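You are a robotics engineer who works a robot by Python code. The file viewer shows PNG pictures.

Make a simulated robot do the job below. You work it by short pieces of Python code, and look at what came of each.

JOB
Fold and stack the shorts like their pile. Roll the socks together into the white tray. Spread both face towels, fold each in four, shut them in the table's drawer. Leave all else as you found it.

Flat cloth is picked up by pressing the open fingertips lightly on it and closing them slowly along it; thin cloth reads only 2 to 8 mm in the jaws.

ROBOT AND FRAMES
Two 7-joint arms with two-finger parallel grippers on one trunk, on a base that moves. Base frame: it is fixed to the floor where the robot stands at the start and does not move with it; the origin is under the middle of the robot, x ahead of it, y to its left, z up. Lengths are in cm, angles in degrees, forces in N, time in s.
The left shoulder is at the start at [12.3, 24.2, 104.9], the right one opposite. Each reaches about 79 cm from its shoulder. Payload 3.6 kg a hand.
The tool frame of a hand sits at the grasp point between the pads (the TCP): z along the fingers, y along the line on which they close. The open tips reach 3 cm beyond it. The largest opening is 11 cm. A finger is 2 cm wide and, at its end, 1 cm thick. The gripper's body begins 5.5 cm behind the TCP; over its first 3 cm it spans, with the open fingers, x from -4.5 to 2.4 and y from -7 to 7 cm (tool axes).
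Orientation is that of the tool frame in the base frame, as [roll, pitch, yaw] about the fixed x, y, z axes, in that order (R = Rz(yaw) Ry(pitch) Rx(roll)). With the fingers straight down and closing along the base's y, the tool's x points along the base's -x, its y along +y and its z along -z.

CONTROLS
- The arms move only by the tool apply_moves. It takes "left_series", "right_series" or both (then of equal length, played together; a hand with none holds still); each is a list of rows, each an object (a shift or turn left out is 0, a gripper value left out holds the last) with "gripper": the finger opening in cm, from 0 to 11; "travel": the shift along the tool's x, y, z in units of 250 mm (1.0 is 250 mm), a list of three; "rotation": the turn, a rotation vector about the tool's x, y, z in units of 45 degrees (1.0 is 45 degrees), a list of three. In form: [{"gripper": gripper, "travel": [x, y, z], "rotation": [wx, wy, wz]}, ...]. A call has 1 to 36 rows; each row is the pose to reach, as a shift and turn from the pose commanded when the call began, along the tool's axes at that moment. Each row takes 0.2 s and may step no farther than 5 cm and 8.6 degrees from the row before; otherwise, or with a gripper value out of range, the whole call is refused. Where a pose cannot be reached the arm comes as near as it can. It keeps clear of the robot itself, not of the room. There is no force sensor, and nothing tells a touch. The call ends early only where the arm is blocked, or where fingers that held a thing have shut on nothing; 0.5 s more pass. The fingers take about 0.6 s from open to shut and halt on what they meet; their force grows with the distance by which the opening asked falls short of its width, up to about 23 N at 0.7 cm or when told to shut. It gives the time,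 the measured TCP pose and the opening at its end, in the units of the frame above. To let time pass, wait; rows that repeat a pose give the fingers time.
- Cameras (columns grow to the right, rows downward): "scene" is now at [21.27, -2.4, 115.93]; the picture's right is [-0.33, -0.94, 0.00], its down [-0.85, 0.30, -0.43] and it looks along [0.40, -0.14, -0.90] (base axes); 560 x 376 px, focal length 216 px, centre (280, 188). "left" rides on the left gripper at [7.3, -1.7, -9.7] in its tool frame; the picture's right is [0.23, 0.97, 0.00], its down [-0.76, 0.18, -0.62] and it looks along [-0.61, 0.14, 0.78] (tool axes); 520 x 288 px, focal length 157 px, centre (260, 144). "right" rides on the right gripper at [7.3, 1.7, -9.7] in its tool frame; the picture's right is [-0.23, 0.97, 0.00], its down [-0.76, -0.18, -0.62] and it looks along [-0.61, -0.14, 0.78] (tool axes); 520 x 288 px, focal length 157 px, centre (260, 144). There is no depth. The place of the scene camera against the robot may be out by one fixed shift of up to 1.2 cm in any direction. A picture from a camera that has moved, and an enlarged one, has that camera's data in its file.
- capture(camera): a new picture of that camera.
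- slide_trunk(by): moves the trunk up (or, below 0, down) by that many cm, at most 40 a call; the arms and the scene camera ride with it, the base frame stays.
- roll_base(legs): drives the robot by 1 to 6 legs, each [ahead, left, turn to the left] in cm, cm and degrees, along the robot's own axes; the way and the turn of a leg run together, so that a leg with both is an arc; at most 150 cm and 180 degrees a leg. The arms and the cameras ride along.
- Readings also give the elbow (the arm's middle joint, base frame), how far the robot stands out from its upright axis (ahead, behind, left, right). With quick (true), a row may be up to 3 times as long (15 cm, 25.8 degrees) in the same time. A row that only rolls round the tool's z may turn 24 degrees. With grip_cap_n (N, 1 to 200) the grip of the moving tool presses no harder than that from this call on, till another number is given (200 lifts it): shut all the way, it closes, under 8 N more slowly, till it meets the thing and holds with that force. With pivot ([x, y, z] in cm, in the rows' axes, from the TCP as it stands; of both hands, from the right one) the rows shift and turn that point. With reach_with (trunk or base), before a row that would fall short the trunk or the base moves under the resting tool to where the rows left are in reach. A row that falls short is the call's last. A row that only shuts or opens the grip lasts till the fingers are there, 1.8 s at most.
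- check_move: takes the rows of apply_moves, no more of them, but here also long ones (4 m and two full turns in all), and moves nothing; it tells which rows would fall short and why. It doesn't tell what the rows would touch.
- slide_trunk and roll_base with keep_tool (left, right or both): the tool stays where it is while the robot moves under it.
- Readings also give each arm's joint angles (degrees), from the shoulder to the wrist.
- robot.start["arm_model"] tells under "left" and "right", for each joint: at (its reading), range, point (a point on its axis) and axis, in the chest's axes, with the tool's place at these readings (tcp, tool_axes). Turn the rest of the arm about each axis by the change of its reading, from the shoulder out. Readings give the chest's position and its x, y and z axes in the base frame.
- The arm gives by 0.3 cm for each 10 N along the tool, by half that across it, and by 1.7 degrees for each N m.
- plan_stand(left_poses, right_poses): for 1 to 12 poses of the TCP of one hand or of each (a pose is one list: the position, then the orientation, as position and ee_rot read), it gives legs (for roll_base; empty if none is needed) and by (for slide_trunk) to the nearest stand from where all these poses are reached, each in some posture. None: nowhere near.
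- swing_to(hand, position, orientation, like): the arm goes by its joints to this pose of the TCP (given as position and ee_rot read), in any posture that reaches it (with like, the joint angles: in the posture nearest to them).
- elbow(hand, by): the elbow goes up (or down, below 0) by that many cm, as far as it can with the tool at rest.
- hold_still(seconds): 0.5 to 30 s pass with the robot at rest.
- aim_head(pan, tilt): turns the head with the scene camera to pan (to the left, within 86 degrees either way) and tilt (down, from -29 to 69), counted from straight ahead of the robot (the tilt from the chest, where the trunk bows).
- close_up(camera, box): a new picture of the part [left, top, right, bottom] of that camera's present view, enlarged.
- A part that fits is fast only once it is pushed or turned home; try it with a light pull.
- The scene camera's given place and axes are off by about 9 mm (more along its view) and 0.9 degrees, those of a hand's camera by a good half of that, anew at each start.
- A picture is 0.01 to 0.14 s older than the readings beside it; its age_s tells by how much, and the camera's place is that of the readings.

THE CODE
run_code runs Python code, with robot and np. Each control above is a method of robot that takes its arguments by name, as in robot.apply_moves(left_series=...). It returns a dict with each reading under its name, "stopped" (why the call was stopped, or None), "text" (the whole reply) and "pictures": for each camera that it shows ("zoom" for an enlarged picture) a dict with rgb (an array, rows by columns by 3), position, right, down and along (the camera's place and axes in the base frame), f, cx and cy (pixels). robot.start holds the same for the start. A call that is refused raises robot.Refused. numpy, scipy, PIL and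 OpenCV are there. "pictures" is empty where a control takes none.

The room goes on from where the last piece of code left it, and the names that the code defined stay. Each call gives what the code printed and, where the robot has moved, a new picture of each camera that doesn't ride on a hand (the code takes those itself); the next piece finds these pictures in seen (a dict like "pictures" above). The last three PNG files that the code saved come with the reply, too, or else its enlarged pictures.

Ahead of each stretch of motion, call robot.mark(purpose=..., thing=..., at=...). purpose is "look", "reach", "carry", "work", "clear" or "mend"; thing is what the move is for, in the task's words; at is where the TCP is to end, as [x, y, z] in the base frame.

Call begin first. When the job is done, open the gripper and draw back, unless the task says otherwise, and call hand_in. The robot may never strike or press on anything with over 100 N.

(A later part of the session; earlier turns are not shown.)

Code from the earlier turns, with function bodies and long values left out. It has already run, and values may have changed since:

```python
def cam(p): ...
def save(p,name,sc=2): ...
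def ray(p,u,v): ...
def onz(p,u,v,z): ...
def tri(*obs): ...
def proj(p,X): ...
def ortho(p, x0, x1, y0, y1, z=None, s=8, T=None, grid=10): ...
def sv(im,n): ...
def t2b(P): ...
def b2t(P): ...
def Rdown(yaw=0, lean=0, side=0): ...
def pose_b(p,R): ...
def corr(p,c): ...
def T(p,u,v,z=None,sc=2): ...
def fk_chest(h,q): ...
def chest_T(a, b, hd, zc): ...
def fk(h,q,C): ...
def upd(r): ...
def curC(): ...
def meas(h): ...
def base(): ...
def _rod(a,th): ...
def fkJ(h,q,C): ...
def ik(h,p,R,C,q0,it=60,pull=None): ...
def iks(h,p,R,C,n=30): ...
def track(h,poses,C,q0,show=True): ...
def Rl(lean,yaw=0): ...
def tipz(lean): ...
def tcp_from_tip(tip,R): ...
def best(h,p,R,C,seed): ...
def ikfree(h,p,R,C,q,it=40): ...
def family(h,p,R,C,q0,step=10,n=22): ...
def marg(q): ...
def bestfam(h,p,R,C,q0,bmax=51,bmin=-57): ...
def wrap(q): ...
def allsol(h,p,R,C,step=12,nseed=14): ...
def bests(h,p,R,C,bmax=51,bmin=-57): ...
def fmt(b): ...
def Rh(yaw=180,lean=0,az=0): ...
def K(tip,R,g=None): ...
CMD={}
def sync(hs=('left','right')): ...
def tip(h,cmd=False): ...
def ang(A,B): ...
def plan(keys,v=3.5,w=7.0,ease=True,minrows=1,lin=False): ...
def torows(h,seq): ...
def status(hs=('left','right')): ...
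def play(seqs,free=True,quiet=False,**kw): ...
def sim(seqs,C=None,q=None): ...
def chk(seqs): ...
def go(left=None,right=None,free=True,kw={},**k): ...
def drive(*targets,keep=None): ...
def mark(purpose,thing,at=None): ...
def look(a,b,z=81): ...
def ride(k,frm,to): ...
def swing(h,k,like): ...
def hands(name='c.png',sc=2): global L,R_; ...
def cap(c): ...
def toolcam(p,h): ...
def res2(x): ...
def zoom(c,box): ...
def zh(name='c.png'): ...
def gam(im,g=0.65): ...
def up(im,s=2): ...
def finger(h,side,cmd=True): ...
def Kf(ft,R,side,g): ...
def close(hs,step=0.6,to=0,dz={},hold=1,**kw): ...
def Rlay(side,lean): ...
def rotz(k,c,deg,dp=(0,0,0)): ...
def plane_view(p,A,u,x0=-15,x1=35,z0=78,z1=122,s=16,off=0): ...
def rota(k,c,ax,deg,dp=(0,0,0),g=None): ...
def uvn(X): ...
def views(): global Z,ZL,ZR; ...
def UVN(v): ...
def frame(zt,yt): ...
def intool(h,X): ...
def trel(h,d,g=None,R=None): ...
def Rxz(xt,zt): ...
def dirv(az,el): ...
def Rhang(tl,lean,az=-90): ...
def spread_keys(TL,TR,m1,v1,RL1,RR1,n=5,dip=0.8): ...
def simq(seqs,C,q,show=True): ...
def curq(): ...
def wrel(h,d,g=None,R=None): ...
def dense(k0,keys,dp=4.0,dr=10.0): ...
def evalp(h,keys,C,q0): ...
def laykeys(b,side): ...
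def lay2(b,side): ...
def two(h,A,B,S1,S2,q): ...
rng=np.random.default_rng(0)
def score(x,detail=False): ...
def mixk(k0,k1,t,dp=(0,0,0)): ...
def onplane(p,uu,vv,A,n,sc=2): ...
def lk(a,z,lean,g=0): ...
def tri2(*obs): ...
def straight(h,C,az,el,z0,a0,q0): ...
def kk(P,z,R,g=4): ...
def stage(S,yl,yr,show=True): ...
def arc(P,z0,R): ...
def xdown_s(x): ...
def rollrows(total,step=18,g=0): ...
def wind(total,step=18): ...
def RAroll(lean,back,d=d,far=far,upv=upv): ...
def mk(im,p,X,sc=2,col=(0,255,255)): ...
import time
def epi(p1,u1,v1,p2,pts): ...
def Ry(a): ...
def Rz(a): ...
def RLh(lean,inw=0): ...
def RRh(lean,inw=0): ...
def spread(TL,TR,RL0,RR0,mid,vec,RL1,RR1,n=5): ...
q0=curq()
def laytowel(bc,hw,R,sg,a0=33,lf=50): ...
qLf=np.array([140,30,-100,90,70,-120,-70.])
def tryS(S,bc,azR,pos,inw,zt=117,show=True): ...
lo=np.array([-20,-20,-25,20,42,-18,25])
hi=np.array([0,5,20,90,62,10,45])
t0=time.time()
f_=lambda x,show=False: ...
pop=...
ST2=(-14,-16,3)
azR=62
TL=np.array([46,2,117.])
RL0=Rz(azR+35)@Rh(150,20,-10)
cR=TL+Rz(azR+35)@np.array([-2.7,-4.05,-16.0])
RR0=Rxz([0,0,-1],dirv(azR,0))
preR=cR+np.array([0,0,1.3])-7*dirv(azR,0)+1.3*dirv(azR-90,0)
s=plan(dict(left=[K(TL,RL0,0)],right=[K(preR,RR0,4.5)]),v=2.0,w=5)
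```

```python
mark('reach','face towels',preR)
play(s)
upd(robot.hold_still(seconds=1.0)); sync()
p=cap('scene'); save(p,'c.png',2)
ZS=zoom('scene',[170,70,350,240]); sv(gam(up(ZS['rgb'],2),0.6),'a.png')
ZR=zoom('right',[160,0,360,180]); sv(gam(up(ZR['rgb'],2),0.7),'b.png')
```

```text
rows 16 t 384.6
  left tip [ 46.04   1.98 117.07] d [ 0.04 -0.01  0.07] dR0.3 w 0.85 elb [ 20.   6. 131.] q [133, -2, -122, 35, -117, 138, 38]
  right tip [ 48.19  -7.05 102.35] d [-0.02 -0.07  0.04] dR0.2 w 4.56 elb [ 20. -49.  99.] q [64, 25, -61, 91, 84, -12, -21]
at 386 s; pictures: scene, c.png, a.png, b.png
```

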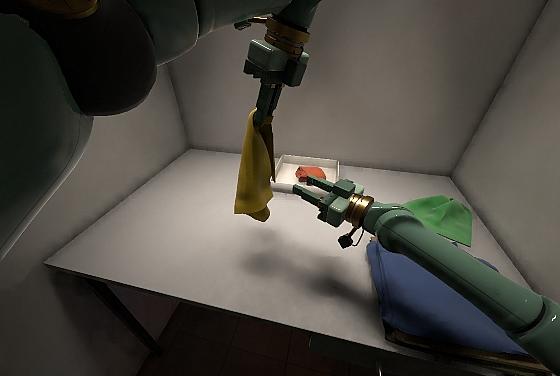

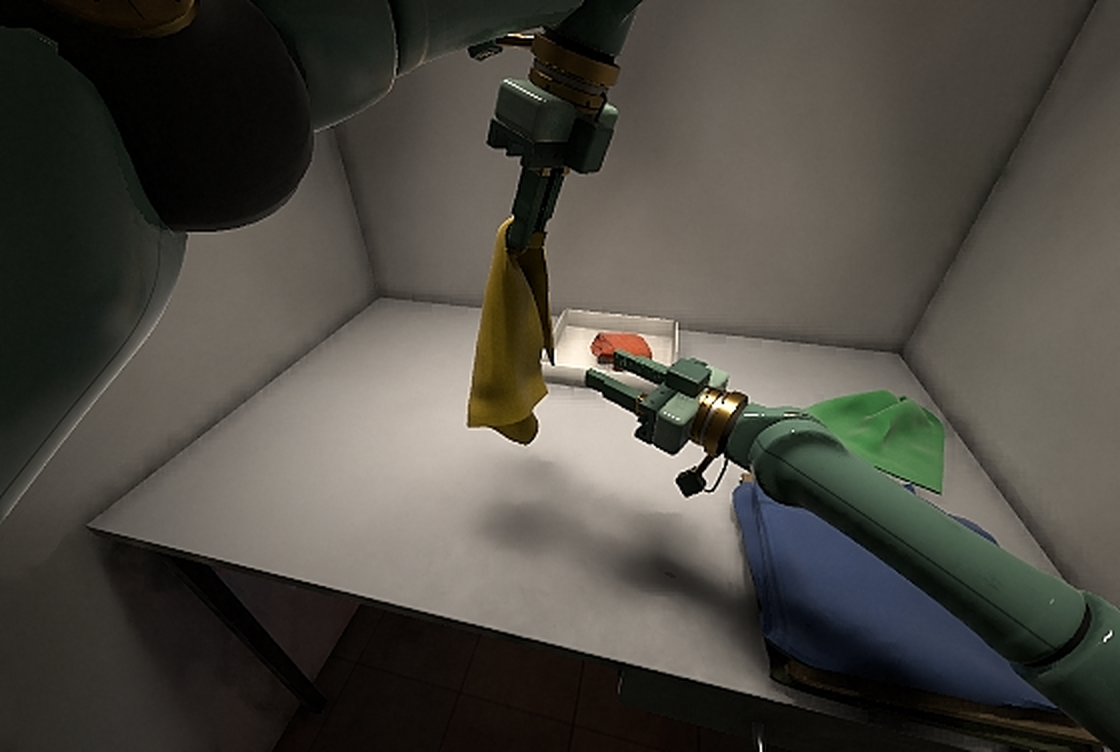

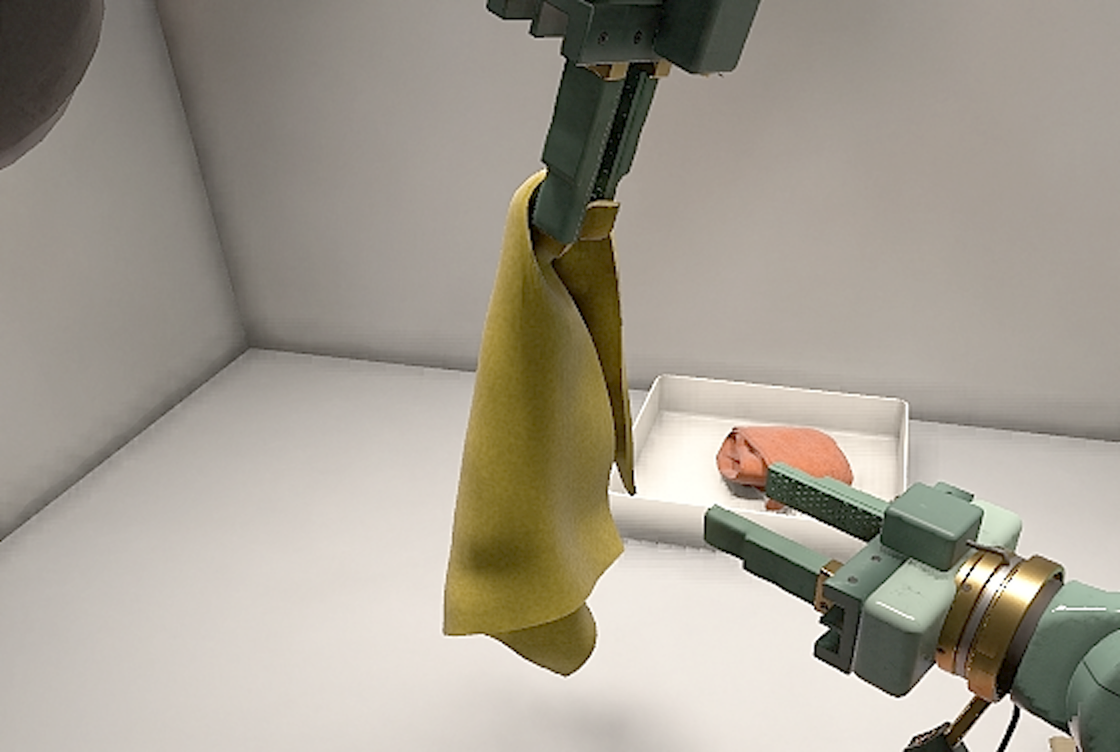

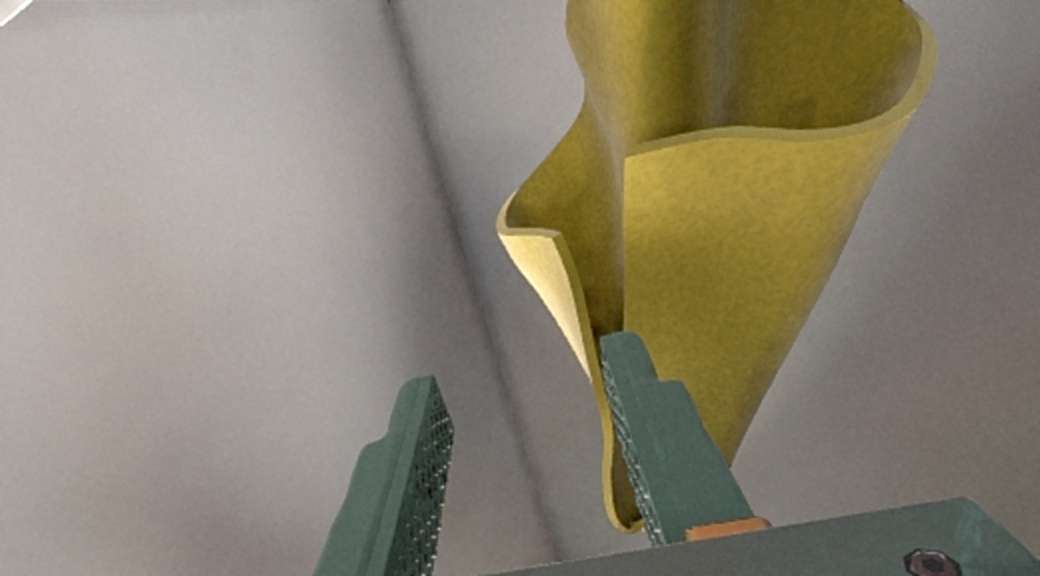

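```python
ZS=zoom('scene',[170,70,350,240]); ZR=zoom('right',[160,0,360,180])
sv(np.vstack([gam(up(ZS['rgb'],2),0.6)[300:700,:1040],gam(up(ZR['rgb'],2),0.7)]),'a.png')
CRx,e=tri2((ZS,633,493),(ZR,556,235)); CLx,e2_=tri2((ZS,622,549),(ZR,626,155))
print(CRx,e,CLx,e2_)
print('in tool',intool('right',t2b(CRx)),intool('right',t2b(CLx)))
```

```text
[ 49.58  -0.81 100.4 ] [0.21 0.21] [46.84 -0.86 98.35] [0.22 0.22]
in tool [1.95 1.71 9.15] [4.   4.11 7.81]
at 388 s; pictures: a.png
```

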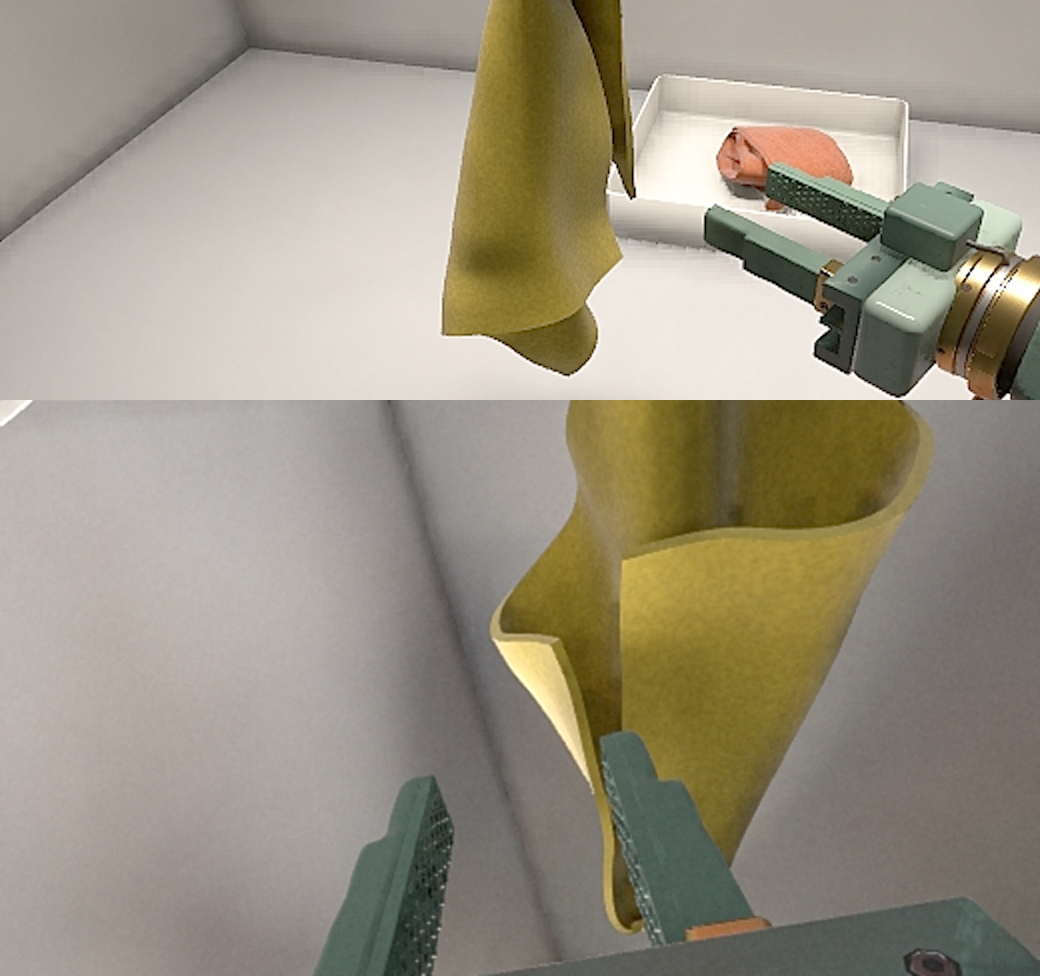

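```python
mark('reach','face towels',CRx)
s=plan(dict(right=[trel('right',(0.6,0.35,4.0),4.5),trel('right',(0.6,0.35,8.8),4.5)]),v=1.6)
play(s,free=False)
ZS=zoom('scene',[200,120,340,240]); ZR=zoom('right',[160,0,360,180])
sv(gam(up(ZS['rgb'],2),0.6),'a.png'); sv(gam(up(ZR['rgb'],2),0.7),'b.png')
```

```text
rows 8 t 390.4
  right tip [ 52.04   0.93 101.72] d [ 0.01  0.06 -0.04] dR0.1 w 4.56 elb [ 22. -40.  99.] q [66, 7, -57, 70, 100, -16, -43]
at 390 s; pictures: scene, a.png, b.png
```

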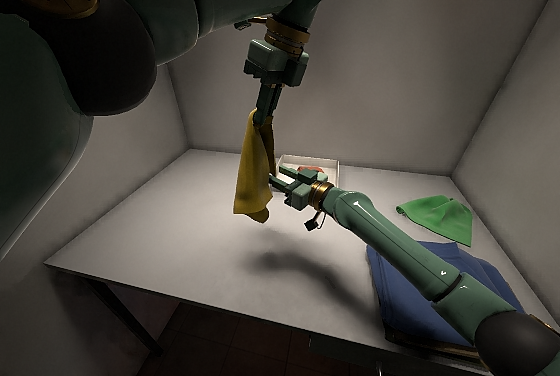

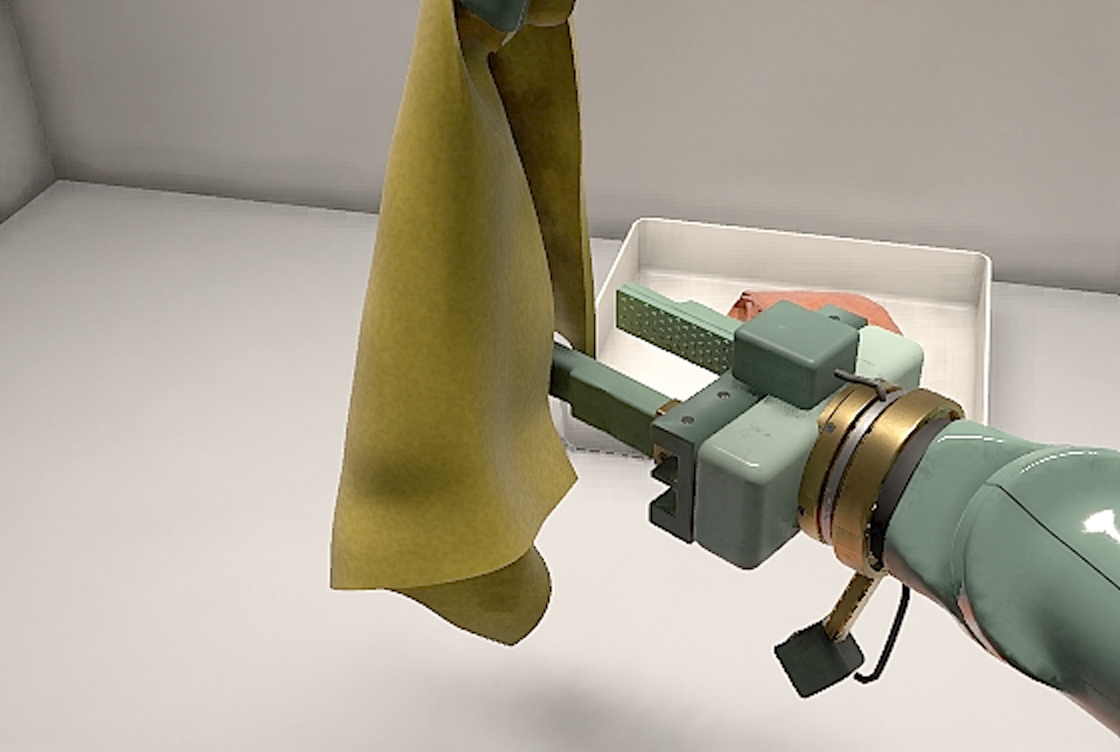

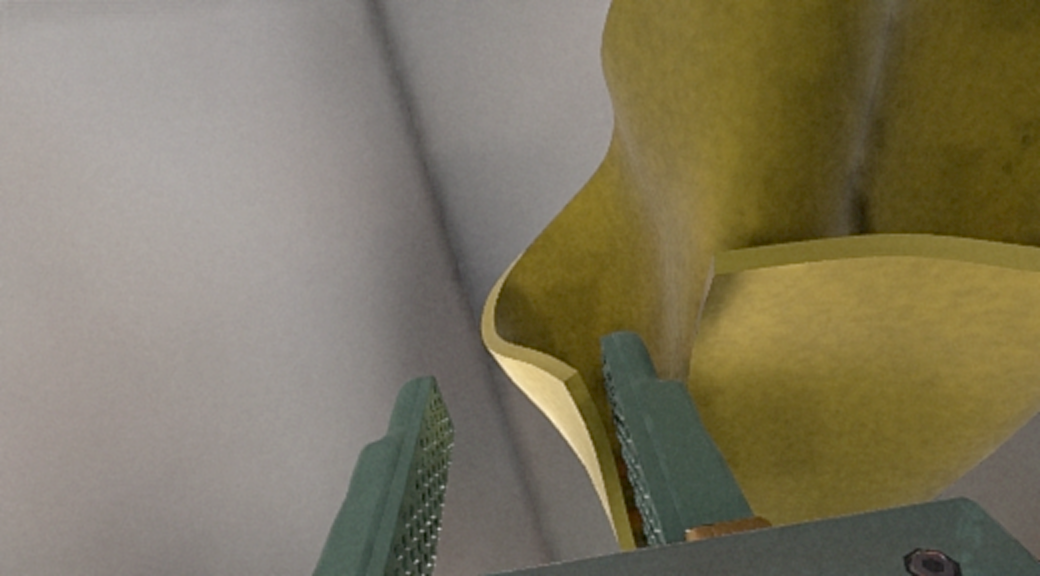

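```python
mark('work','face towels',CRx)
s=plan(dict(right=[trel('right',(0,0.8,0.5),0)]),minrows=4,ease=False); play(s,free=False)
ZS=zoom('scene',[200,100,340,240]); ZR=zoom('right',[160,0,360,180])
sv(gam(up(ZS['rgb'],2),0.6),'a.png'); sv(gam(up(ZR['rgb'],2),0.7),'b.png')
TL,TR=tip('left'),tip('right'); print(TL,TR,np.linalg.norm(TL-TR))
RLi=lambda l:RLh(l,42)
sp=spread(tip('left',True),tip('right',True),CMD['left'][1],CMD['right'][1],(55,-9,105),np.array([0,-17.5,0.]),RLi(25),RRh(25))
s=plan(sp,v=2.0,w=6); sim(s); chk(s)
```

```text
rows 4 t 391.7
  right tip [ 51.57   1.68 101.75] d [ 0.01 -0.02 -0.01] dR0.2 w 0.44 elb [ 22. -40.  99.] q [67, 7, -60, 70, 97, -14, -40]
[ 46.03   1.96 117.02] [ 51.57   1.68 101.75] 16.247638803256763
   left 0 [ 46.   1. 120.] [ 133.   -1. -120.   36. -116.  137.   40.] err0.0 elb [ 20.   7. 131.]
   left 2 [ 47.   2. 119.] [ 131.    4. -113.   39. -114.  131.   48.] err0.0 elb [ 20.  10. 130.]
   left 5 [ 48.   2. 117.] [ 126.   13. -102.   46. -110.  120.   59.] err0.0 elb [ 21.  14. 128.]
   left 8 [ 50.   3. 115.] [ 120.   21.  -92.   51. -106.  109.   69.] err0.0 elb [ 21.  18. 125.]
   left 10 [ 51.   3. 113.] [ 114.   25.  -86.   54. -103.  101.   73.] err0.0 elb [ 21.  20. 122.]
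   left 13 [ 53.   2. 110.] [104.  28. -77.  57. -97.  88.  77.] err0.0 elb [ 21.  22. 118.]
   left 16 [ 54.   2. 107.] [ 96.  29. -71.  57. -93.  79.  77.] err0.0 elb [ 21.  23. 114.]
   left max elbow b 23 min 7, minz 114 maxerr 0.0 minmarg 22
   right 0 [ 50.  -2. 102.] [ 69.   9. -63.  71.  94. -14. -34.] err0.0 elb [ 23. -40. 100.]
   right 2 [ 51.  -4. 102.] [ 77.  15. -70.  74.  83. -21. -14.] err0.0 elb [ 24. -43. 104.]
   right 5 [ 52.  -8. 103.] [ 87.  19. -75.  76.  87. -39.  -7.] err0.0 elb [ 25. -45. 109.]
   right 8 [ 53. -12. 104.] [ 96.  19. -79.  74.  95. -58.  -6.] err0.0 elb [ 26. -45. 113.]
   right 10 [ 53. -14. 105.] [101.  17. -83.  70. 100. -69.  -5.] err0.0 elb [ 26. -44. 116.]
   right 13 [ 53. -16. 107.] [108.  12. -88.  63. 106. -86.  -6.] err0.0 elb [ 26. -42. 120.]
   right 16 [ 54. -18. 108.] [112.   6. -91.  56. 109. -97.  -7.] err0.0 elb [ 26. -39. 121.]
   right max elbow b -39 min -46, minz 100 maxerr 0.0 minmarg 29
every row is in reach
at 392 s; pictures: scene, a.png, b.png
```

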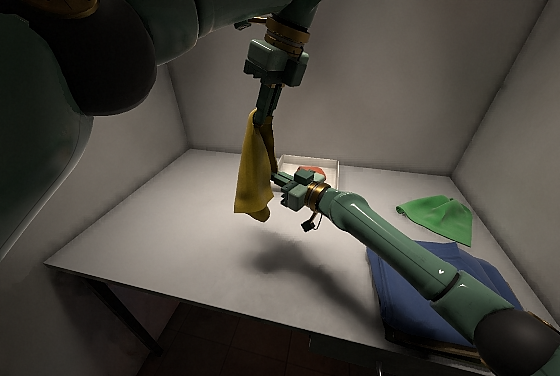

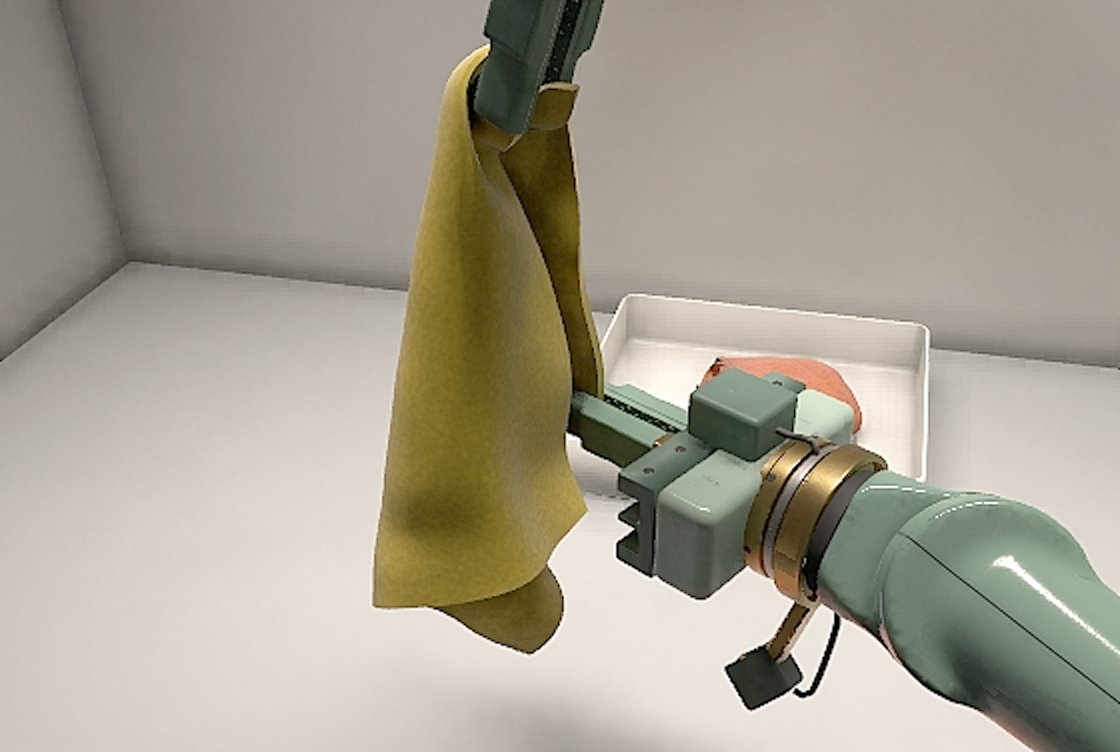

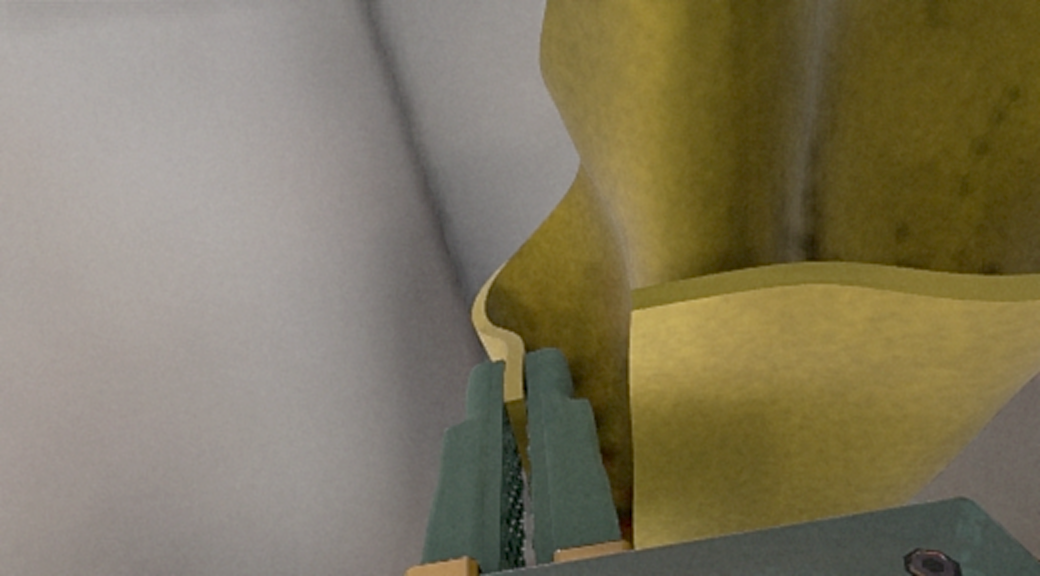

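```python
mark('work','face towels',(54,-18,108))
play(s)
upd(robot.hold_still(seconds=0.5)); sync()
ZS=zoom('scene',[230,90,420,270]); sv(gam(up(ZS['rgb'],2),0.6),'a.png')
hands('c.png')
```

```text
rows 17 t 396.3
  left tip [ 55.08  -0.23 105.01] d [0.06 0.02 0.01] dR0.3 w 0.85 elb [ 21.  23. 114.] q [96, 29, -71, 57, -92, 79, 78]
  right tip [ 55.05 -17.73 104.94] d [ 0.06  0.03 -0.06] dR0.2 w 0.44 elb [ 26. -39. 121.] q [111, 6, -90, 56, 108, -99, -7]
at 397 s; pictures: scene, a.png, c.png
```

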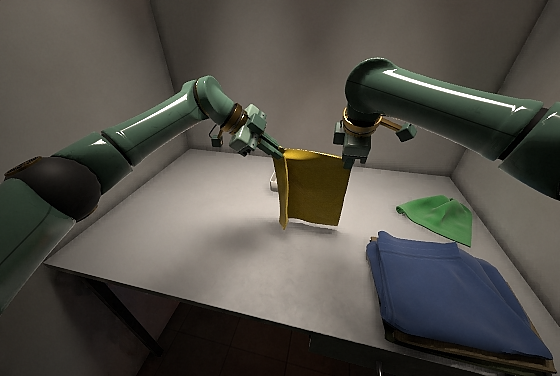

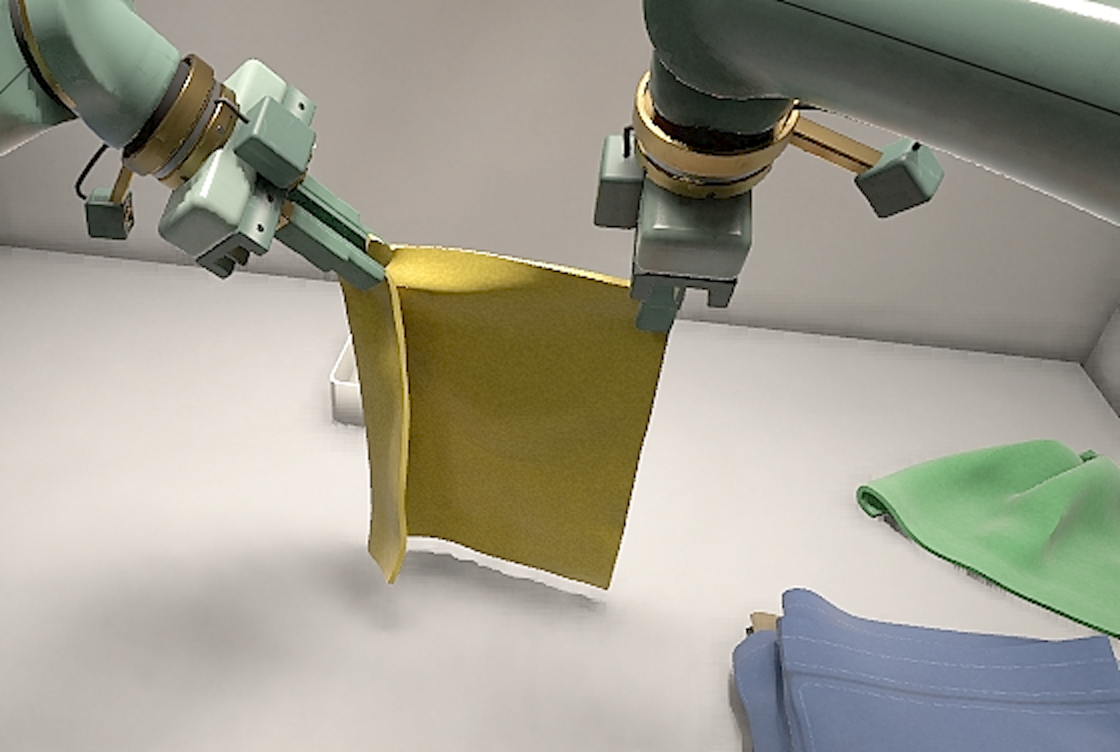

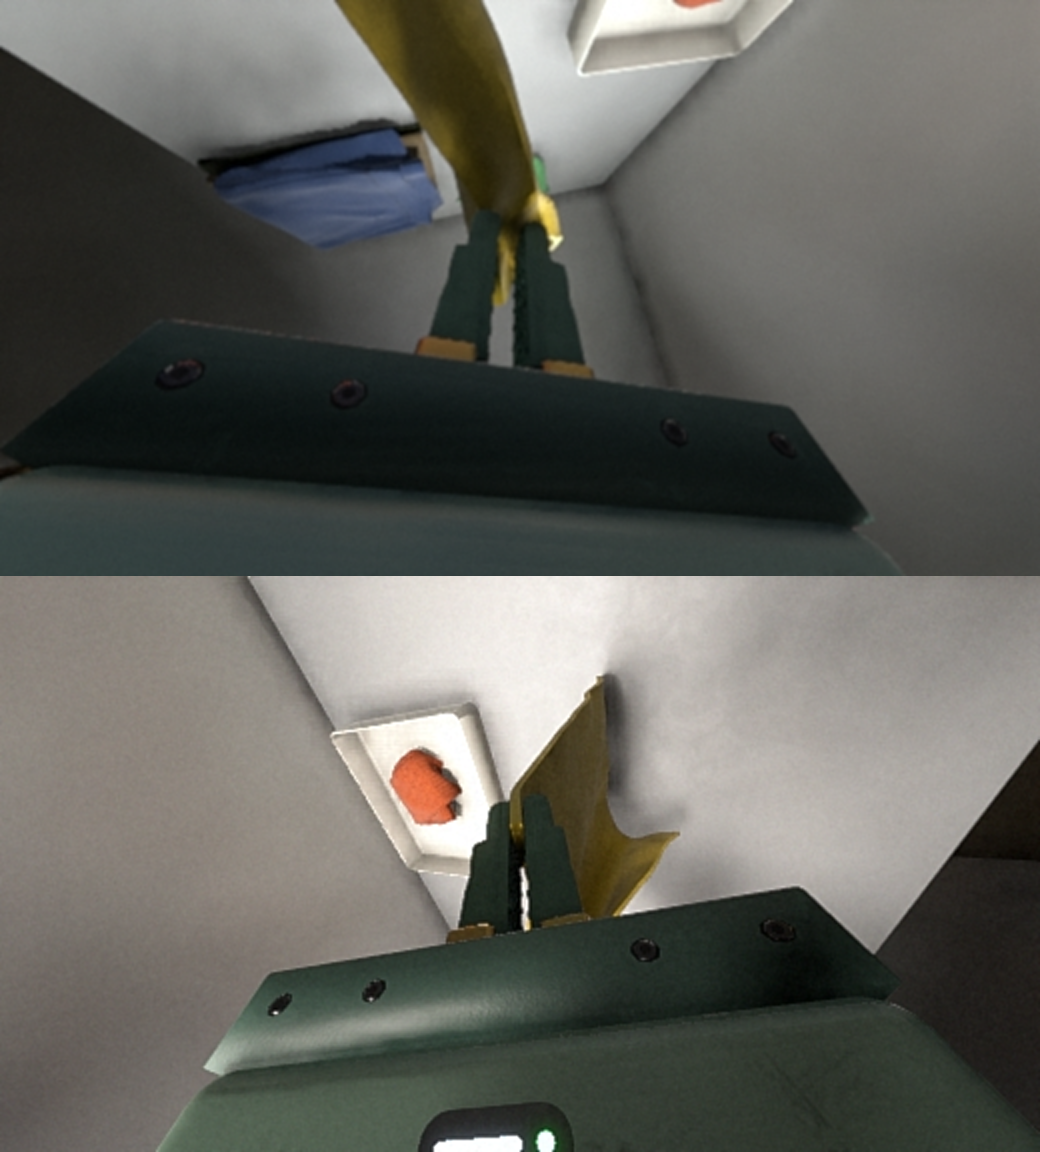

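```python
RLa=Rh(165,28,-105)
s=plan(dict(left=[K((55,0.3,105),RLa,0)]),v=2,w=7); sim(s)
play(s)
ZS=zoom('scene',[230,90,420,270]); sv(gam(up(ZS['rgb'],2),0.6),'a.png')
hands('c.png')
```

```text
left 0 [ 54.   2. 107.] [ 97.  29. -71.  55. -92.  80.  74.] err0.0 elb [ 21.  23. 114.]
   left 2 [ 54.   2. 107.] [ 99.  24. -73.  46. -90.  88.  54.] err0.0 elb [ 22.  20. 115.]
   left 4 [ 54.   2. 107.] [102.  18. -77.  31. -90.  98.  30.] err0.0 elb [ 23.  17. 117.]
   left 7 [ 55.   2. 107.] [106.   9. -82.  15. -93. 110.  -1.] err1.2 elb [ 24.  12. 118.]
   left 9 [ 55.   2. 107.] [107.   8. -89.  15. -90. 111. -15.] err2.2 elb [ 24.  12. 119.]
   left 11 [ 55.   2. 108.] [ 106.    8.  -77.   15. -107.  115.  -27.] err3.4 elb [ 24.  12. 119.]
   left 14 [ 55.   2. 108.] [ 112.    8. -132.   15.  -48.  107.  -46.] err5.4 elb [ 24.  13. 120.]
   left max elbow b 23 min 12, minz 114 maxerr 5.4 minmarg 13
rows 15 t 400.3
  left tip [ 54.82  -0.25 105.09] d [-0.83  0.12 -0.37] dR55.8 w 0.82 elb [ 24.  11. 119.] q [105, 7, -79, 9, -94, 110, 8]
at 401 s; pictures: scene, a.png, c.png
```

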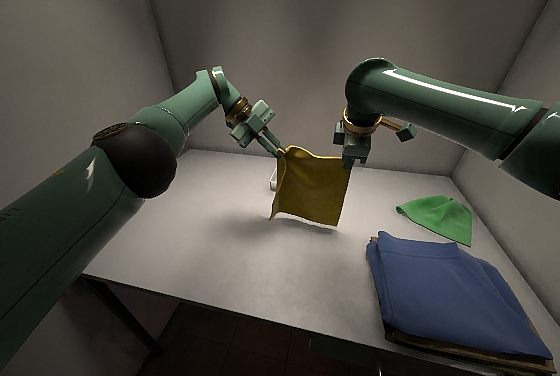

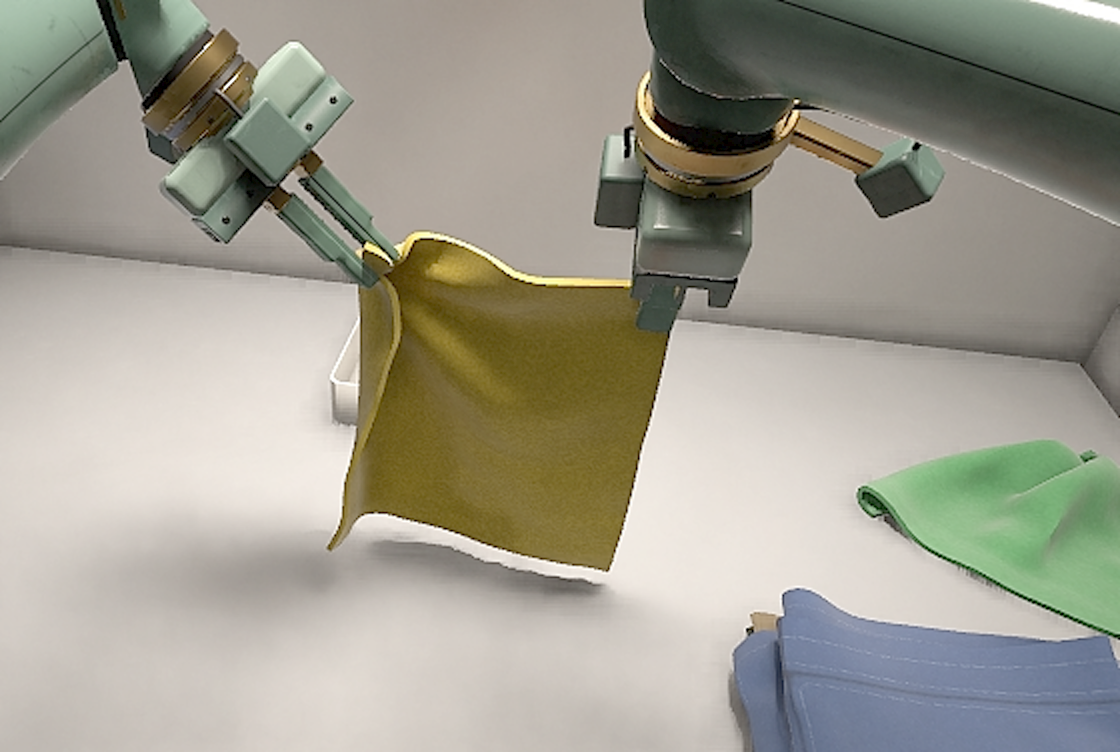

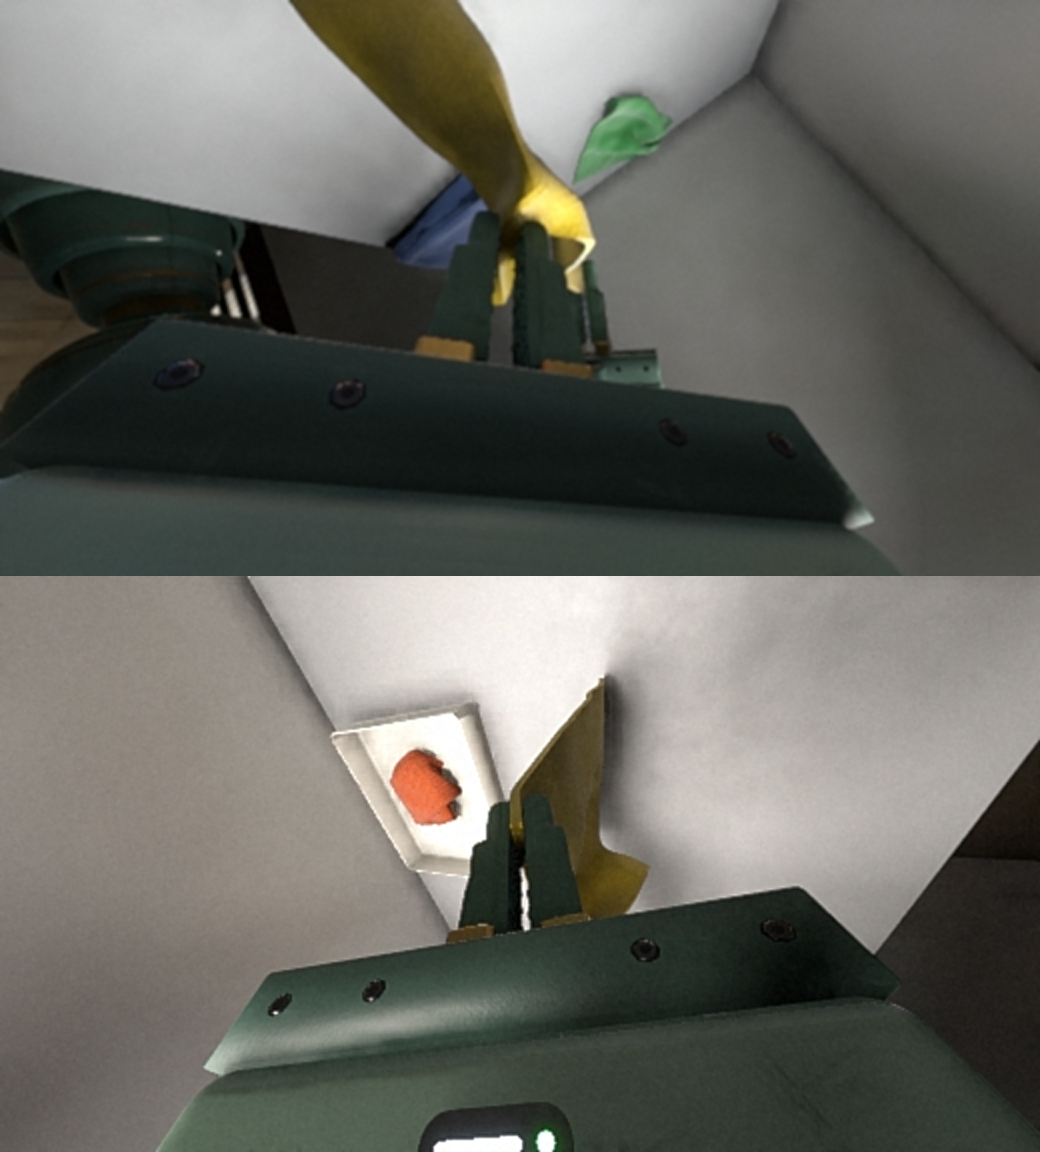

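```python
sync()
RLa=Rh(160,26,-90)
s=plan(dict(left=[K((50,0.8,105),RLa,0)],right=[K((50,-18.2,105),RRh(22),0)]),v=1.5,w=7); sim(s); chk(s)
```

```text
left 0 [ 54.   2. 107.] [105.   8. -79.  11. -94. 110.   6.] err0.0 elb [ 24.  12. 118.]
   left 1 [ 54.   2. 107.] [105.   8. -80.  11. -95. 111.   1.] err0.0 elb [ 24.  12. 119.]
   left 3 [ 53.   2. 107.] [106.  11. -82.  20. -96. 112.  -8.] err0.0 elb [ 24.  13. 119.]
   left 5 [ 52.   2. 108.] [106.  14. -83.  28. -97. 112. -16.] err0.0 elb [ 23.  15. 119.]
   left 6 [ 52.   2. 108.] [107.  16. -84.  32. -98. 111. -20.] err0.0 elb [ 23.  16. 119.]
   left 8 [ 51.   2. 108.] [ 108.   18.  -85.   39. -100.  110.  -27.] err0.0 elb [ 23.  17. 119.]
   left 10 [ 50.   2. 108.] [ 108.   20.  -86.   44. -101.  110.  -32.] err0.0 elb [ 23.  18. 120.]
   left max elbow b 18 min 12, minz 118 maxerr 0.0 minmarg 9
   right 0 [ 54. -18. 108.] [111.   6. -90.  56. 108. -99.  -7.] err0.0 elb [ 26. -39. 121.]
   right 1 [ 53. -18. 108.] [111.   7. -90.  58. 109. -99.  -5.] err0.0 elb [ 26. -39. 121.]
   right 3 [ 52. -18. 108.] [ 111.    9.  -90.   61.  110. -100.   -3.] err0.0 elb [ 26. -40. 121.]
   right 5 [ 51. -18. 108.] [ 112.   10.  -90.   65.  111. -101.   -1.] err0.0 elb [ 26. -41. 121.]
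   right 6 [ 51. -18. 108.] [ 112.   11.  -90.   67.  112. -102.    1.] err0.0 elb [ 26. -41. 122.]
   right 8 [ 50. -18. 108.] [ 113.   12.  -91.   70.  113. -102.    3.] err0.0 elb [ 26. -42. 122.]
   right 10 [ 49. -18. 108.] [ 113.   13.  -91.   72.  114. -103.    4.] err0.0 elb [ 26. -42. 122.]
   right max elbow b -39 min -42, minz 121 maxerr 0.0 minmarg 29
every row is in reach
at 402 s; pictures: scene
```

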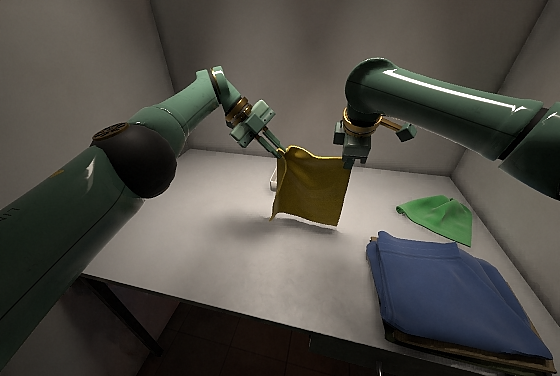

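```python
play(s)
ZS=zoom('scene',[220,90,420,280]); sv(gam(up(ZS['rgb'],2),0.6),'a.png')
hands('c.png')
```

```text
rows 11 t 404.0
  left tip [ 50.03   0.88 105.04] d [0.03 0.06 0.04] dR0.4 w 0.82 elb [ 22.  18. 120.] q [109, 20, -88, 44, -99, 109, -32]
  right tip [ 49.97 -18.24 105.08] d [-0.05 -0.03  0.08] dR0.4 w 0.44 elb [ 26. -42. 123.] q [114, 13, -93, 72, 114, -102, 4]
at 405 s; pictures: scene, a.png, c.png
```

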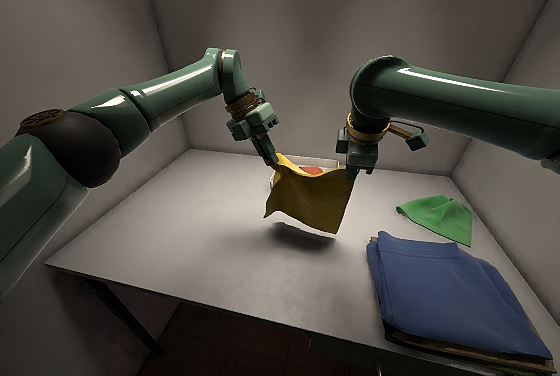

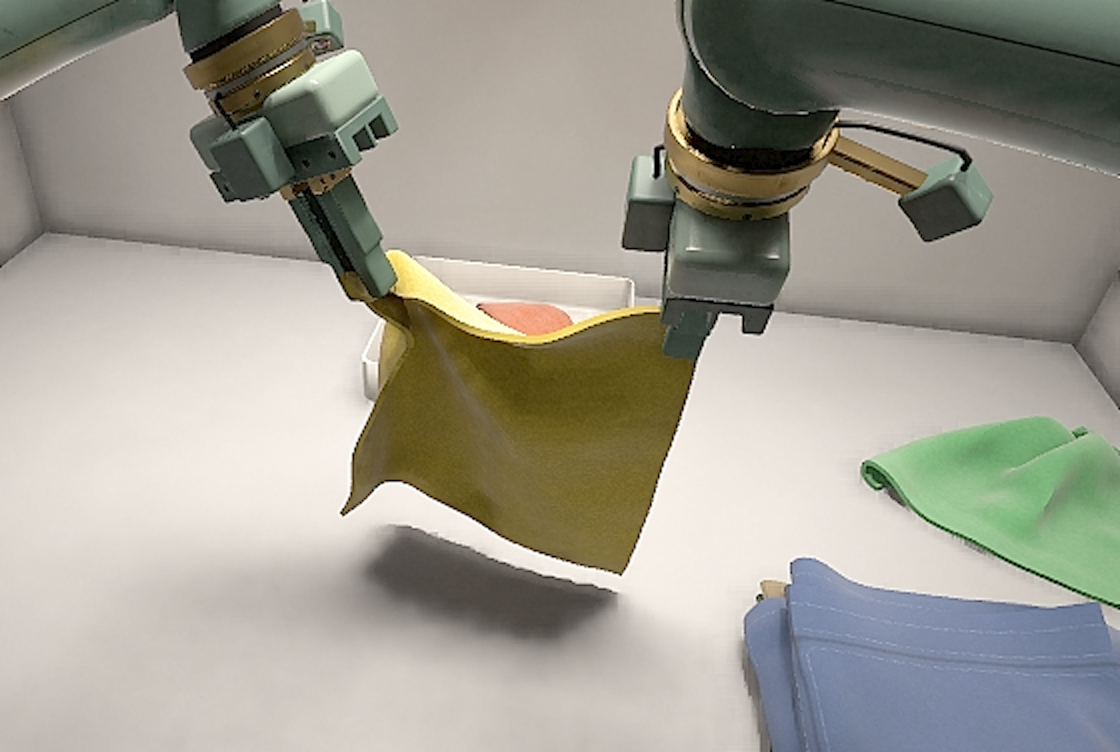

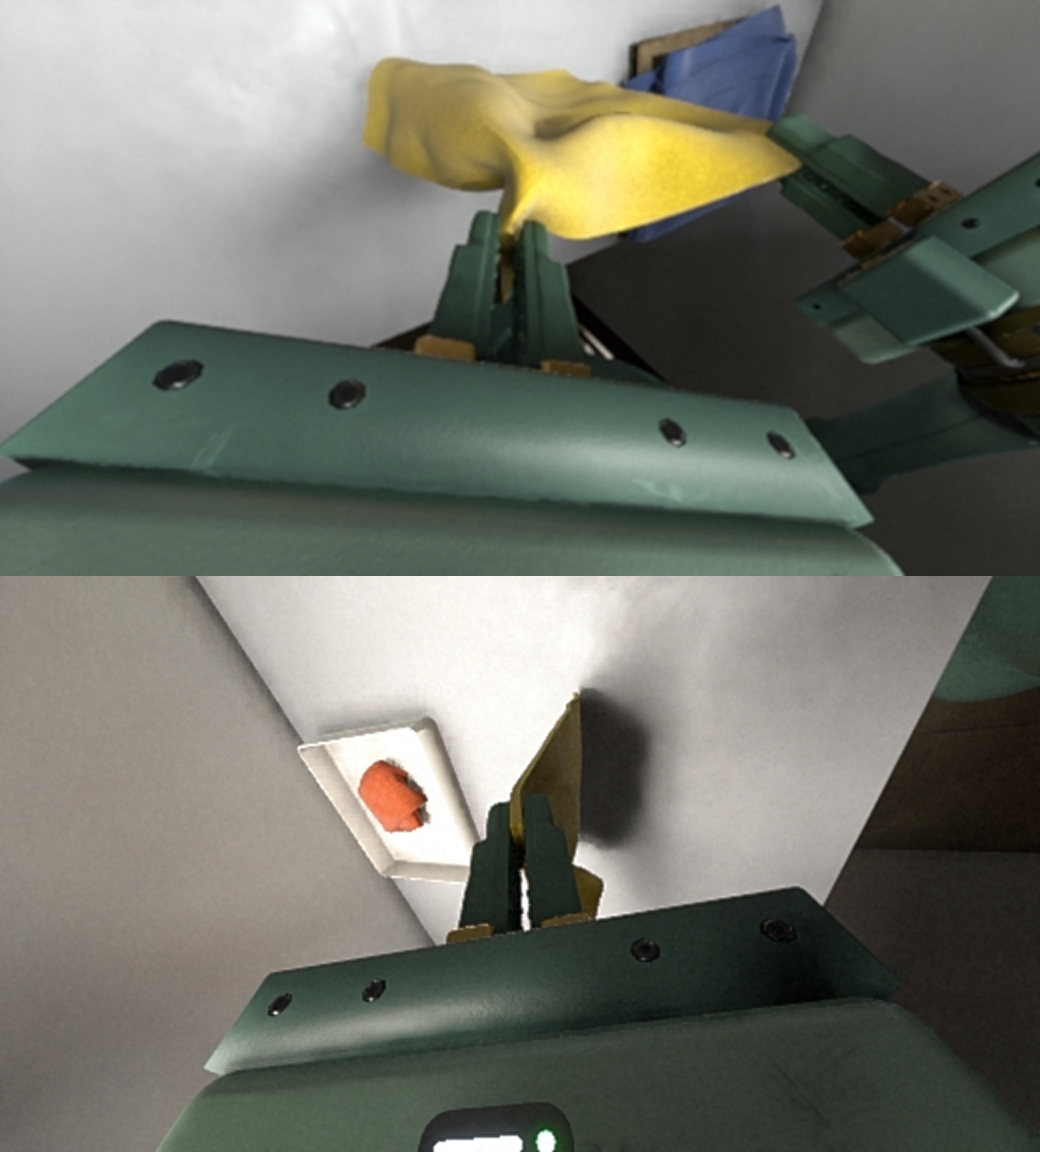

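```python
RLf=Rh(135,34,-48)
kLs=[K((49,1.4,101),Rh(155,27,-80),0),K((41,1.8,91.5),Rh(143,31,-60),0),K((33.5,1.8,83.2),RLf,0),K((32,1.8,81.1),RLf,0)]
kRs=[K((49,-18.4,101),RRh(27),0),K((41,-18.5,91.5),RRh(40),0),K((33.2,-18.5,83.8),RRh(52),0),K((31.6,-18.5,82.2),RRh(54),0)]
s=plan(dict(left=kLs,right=kRs),v=1.6); sim(s); chk(s)
```

```text
left 0 [ 50.   2. 107.] [108.  21. -87.  46. -99. 107. -31.] err0.0 elb [ 22.  19. 120.]
   left 3 [ 49.   3. 103.] [ 102.   30.  -84.   63. -100.   95.  -25.] err0.0 elb [ 21.  23. 117.]
   left 7 [45.  3. 99.] [  95.   40.  -82.   84. -104.   82.  -17.] err0.0 elb [ 18.  28. 113.]
   left 10 [41.  3. 95.] [  90.   47.  -82.   97. -109.   73.  -11.] err0.0 elb [ 15.  31. 111.]
   left 14 [37.  3. 91.] [  84.   53.  -84.  110. -118.   64.   -4.] err0.0 elb [ 12.  33. 109.]
   left 17 [34.  3. 87.] [  78.   56.  -87.  117. -129.   58.    2.] err0.0 elb [ 10.  34. 108.]
   left 21 [31.  3. 84.] [  72.   58.  -89.  121. -140.   53.    9.] err0.0 elb [  8.  34. 106.]
   left max elbow b 34 min 19, minz 106 maxerr 0.0 minmarg 23
   right 0 [ 49. -18. 107.] [ 113.   13.  -93.   73.  113. -101.    5.] err0.0 elb [ 26. -43. 122.]
   right 3 [ 47. -18. 103.] [110.  17. -96.  84. 102. -95.  11.] err0.0 elb [ 26. -44. 120.]
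   right 7 [ 44. -18.  98.] [ 108.   20. -101.   99.   89.  -92.   25.] err0.0 elb [ 26. -46. 119.]
   right 10 [ 40. -18.  95.] [ 105.   20. -105.  109.   79.  -95.   38.] err0.0 elb [ 26. -46. 117.]
   right 14 [ 36. -18.  91.] [ 101.   18. -112.  118.   68. -103.   56.] err0.0 elb [ 26. -45. 114.]
   right 17 [ 32. -18.  87.] [  95.   15. -118.  121.   63. -113.   69.] err0.0 elb [ 26. -44. 111.]
   right 21 [ 29. -18.  84.] [  89.   11. -123.  121.   60. -125.   81.] err0.0 elb [ 26. -42. 107.]
   right max elbow b -42 min -46, minz 107 maxerr 0.0 minmarg 22
every row is in reach
at 406 s; pictures: scene
```

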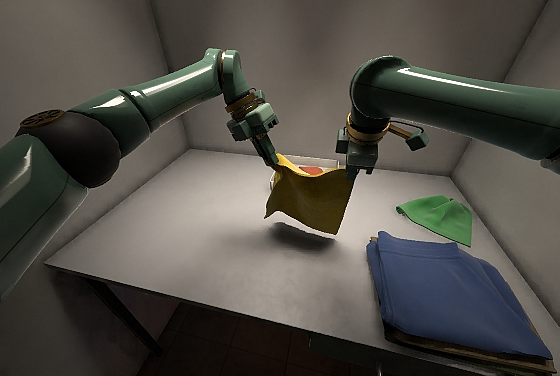

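```python
mark('work','face towels',(29,-18.5,84))
play(s)
ZS=zoom('scene',[200,190,420,350]); sv(gam(up(ZS['rgb'],2),0.7),'a.png')
hands('c.png')
```

```text
rows 22 t 410.3
  left tip [32.02  1.65 81.03] d [ 0.02 -0.14 -0.08] dR0.4 w 0.82 elb [  8.  34. 106.] q [71, 58, -87, 121, -140, 54, 8]
  right tip [ 31.52 -18.39  82.25] d [-0.07  0.08  0.07] dR0.6 w 0.44 elb [ 26. -42. 107.] q [89, 12, -123, 122, 59, -124, 81]
at 410 s; pictures: scene, a.png, c.png
```

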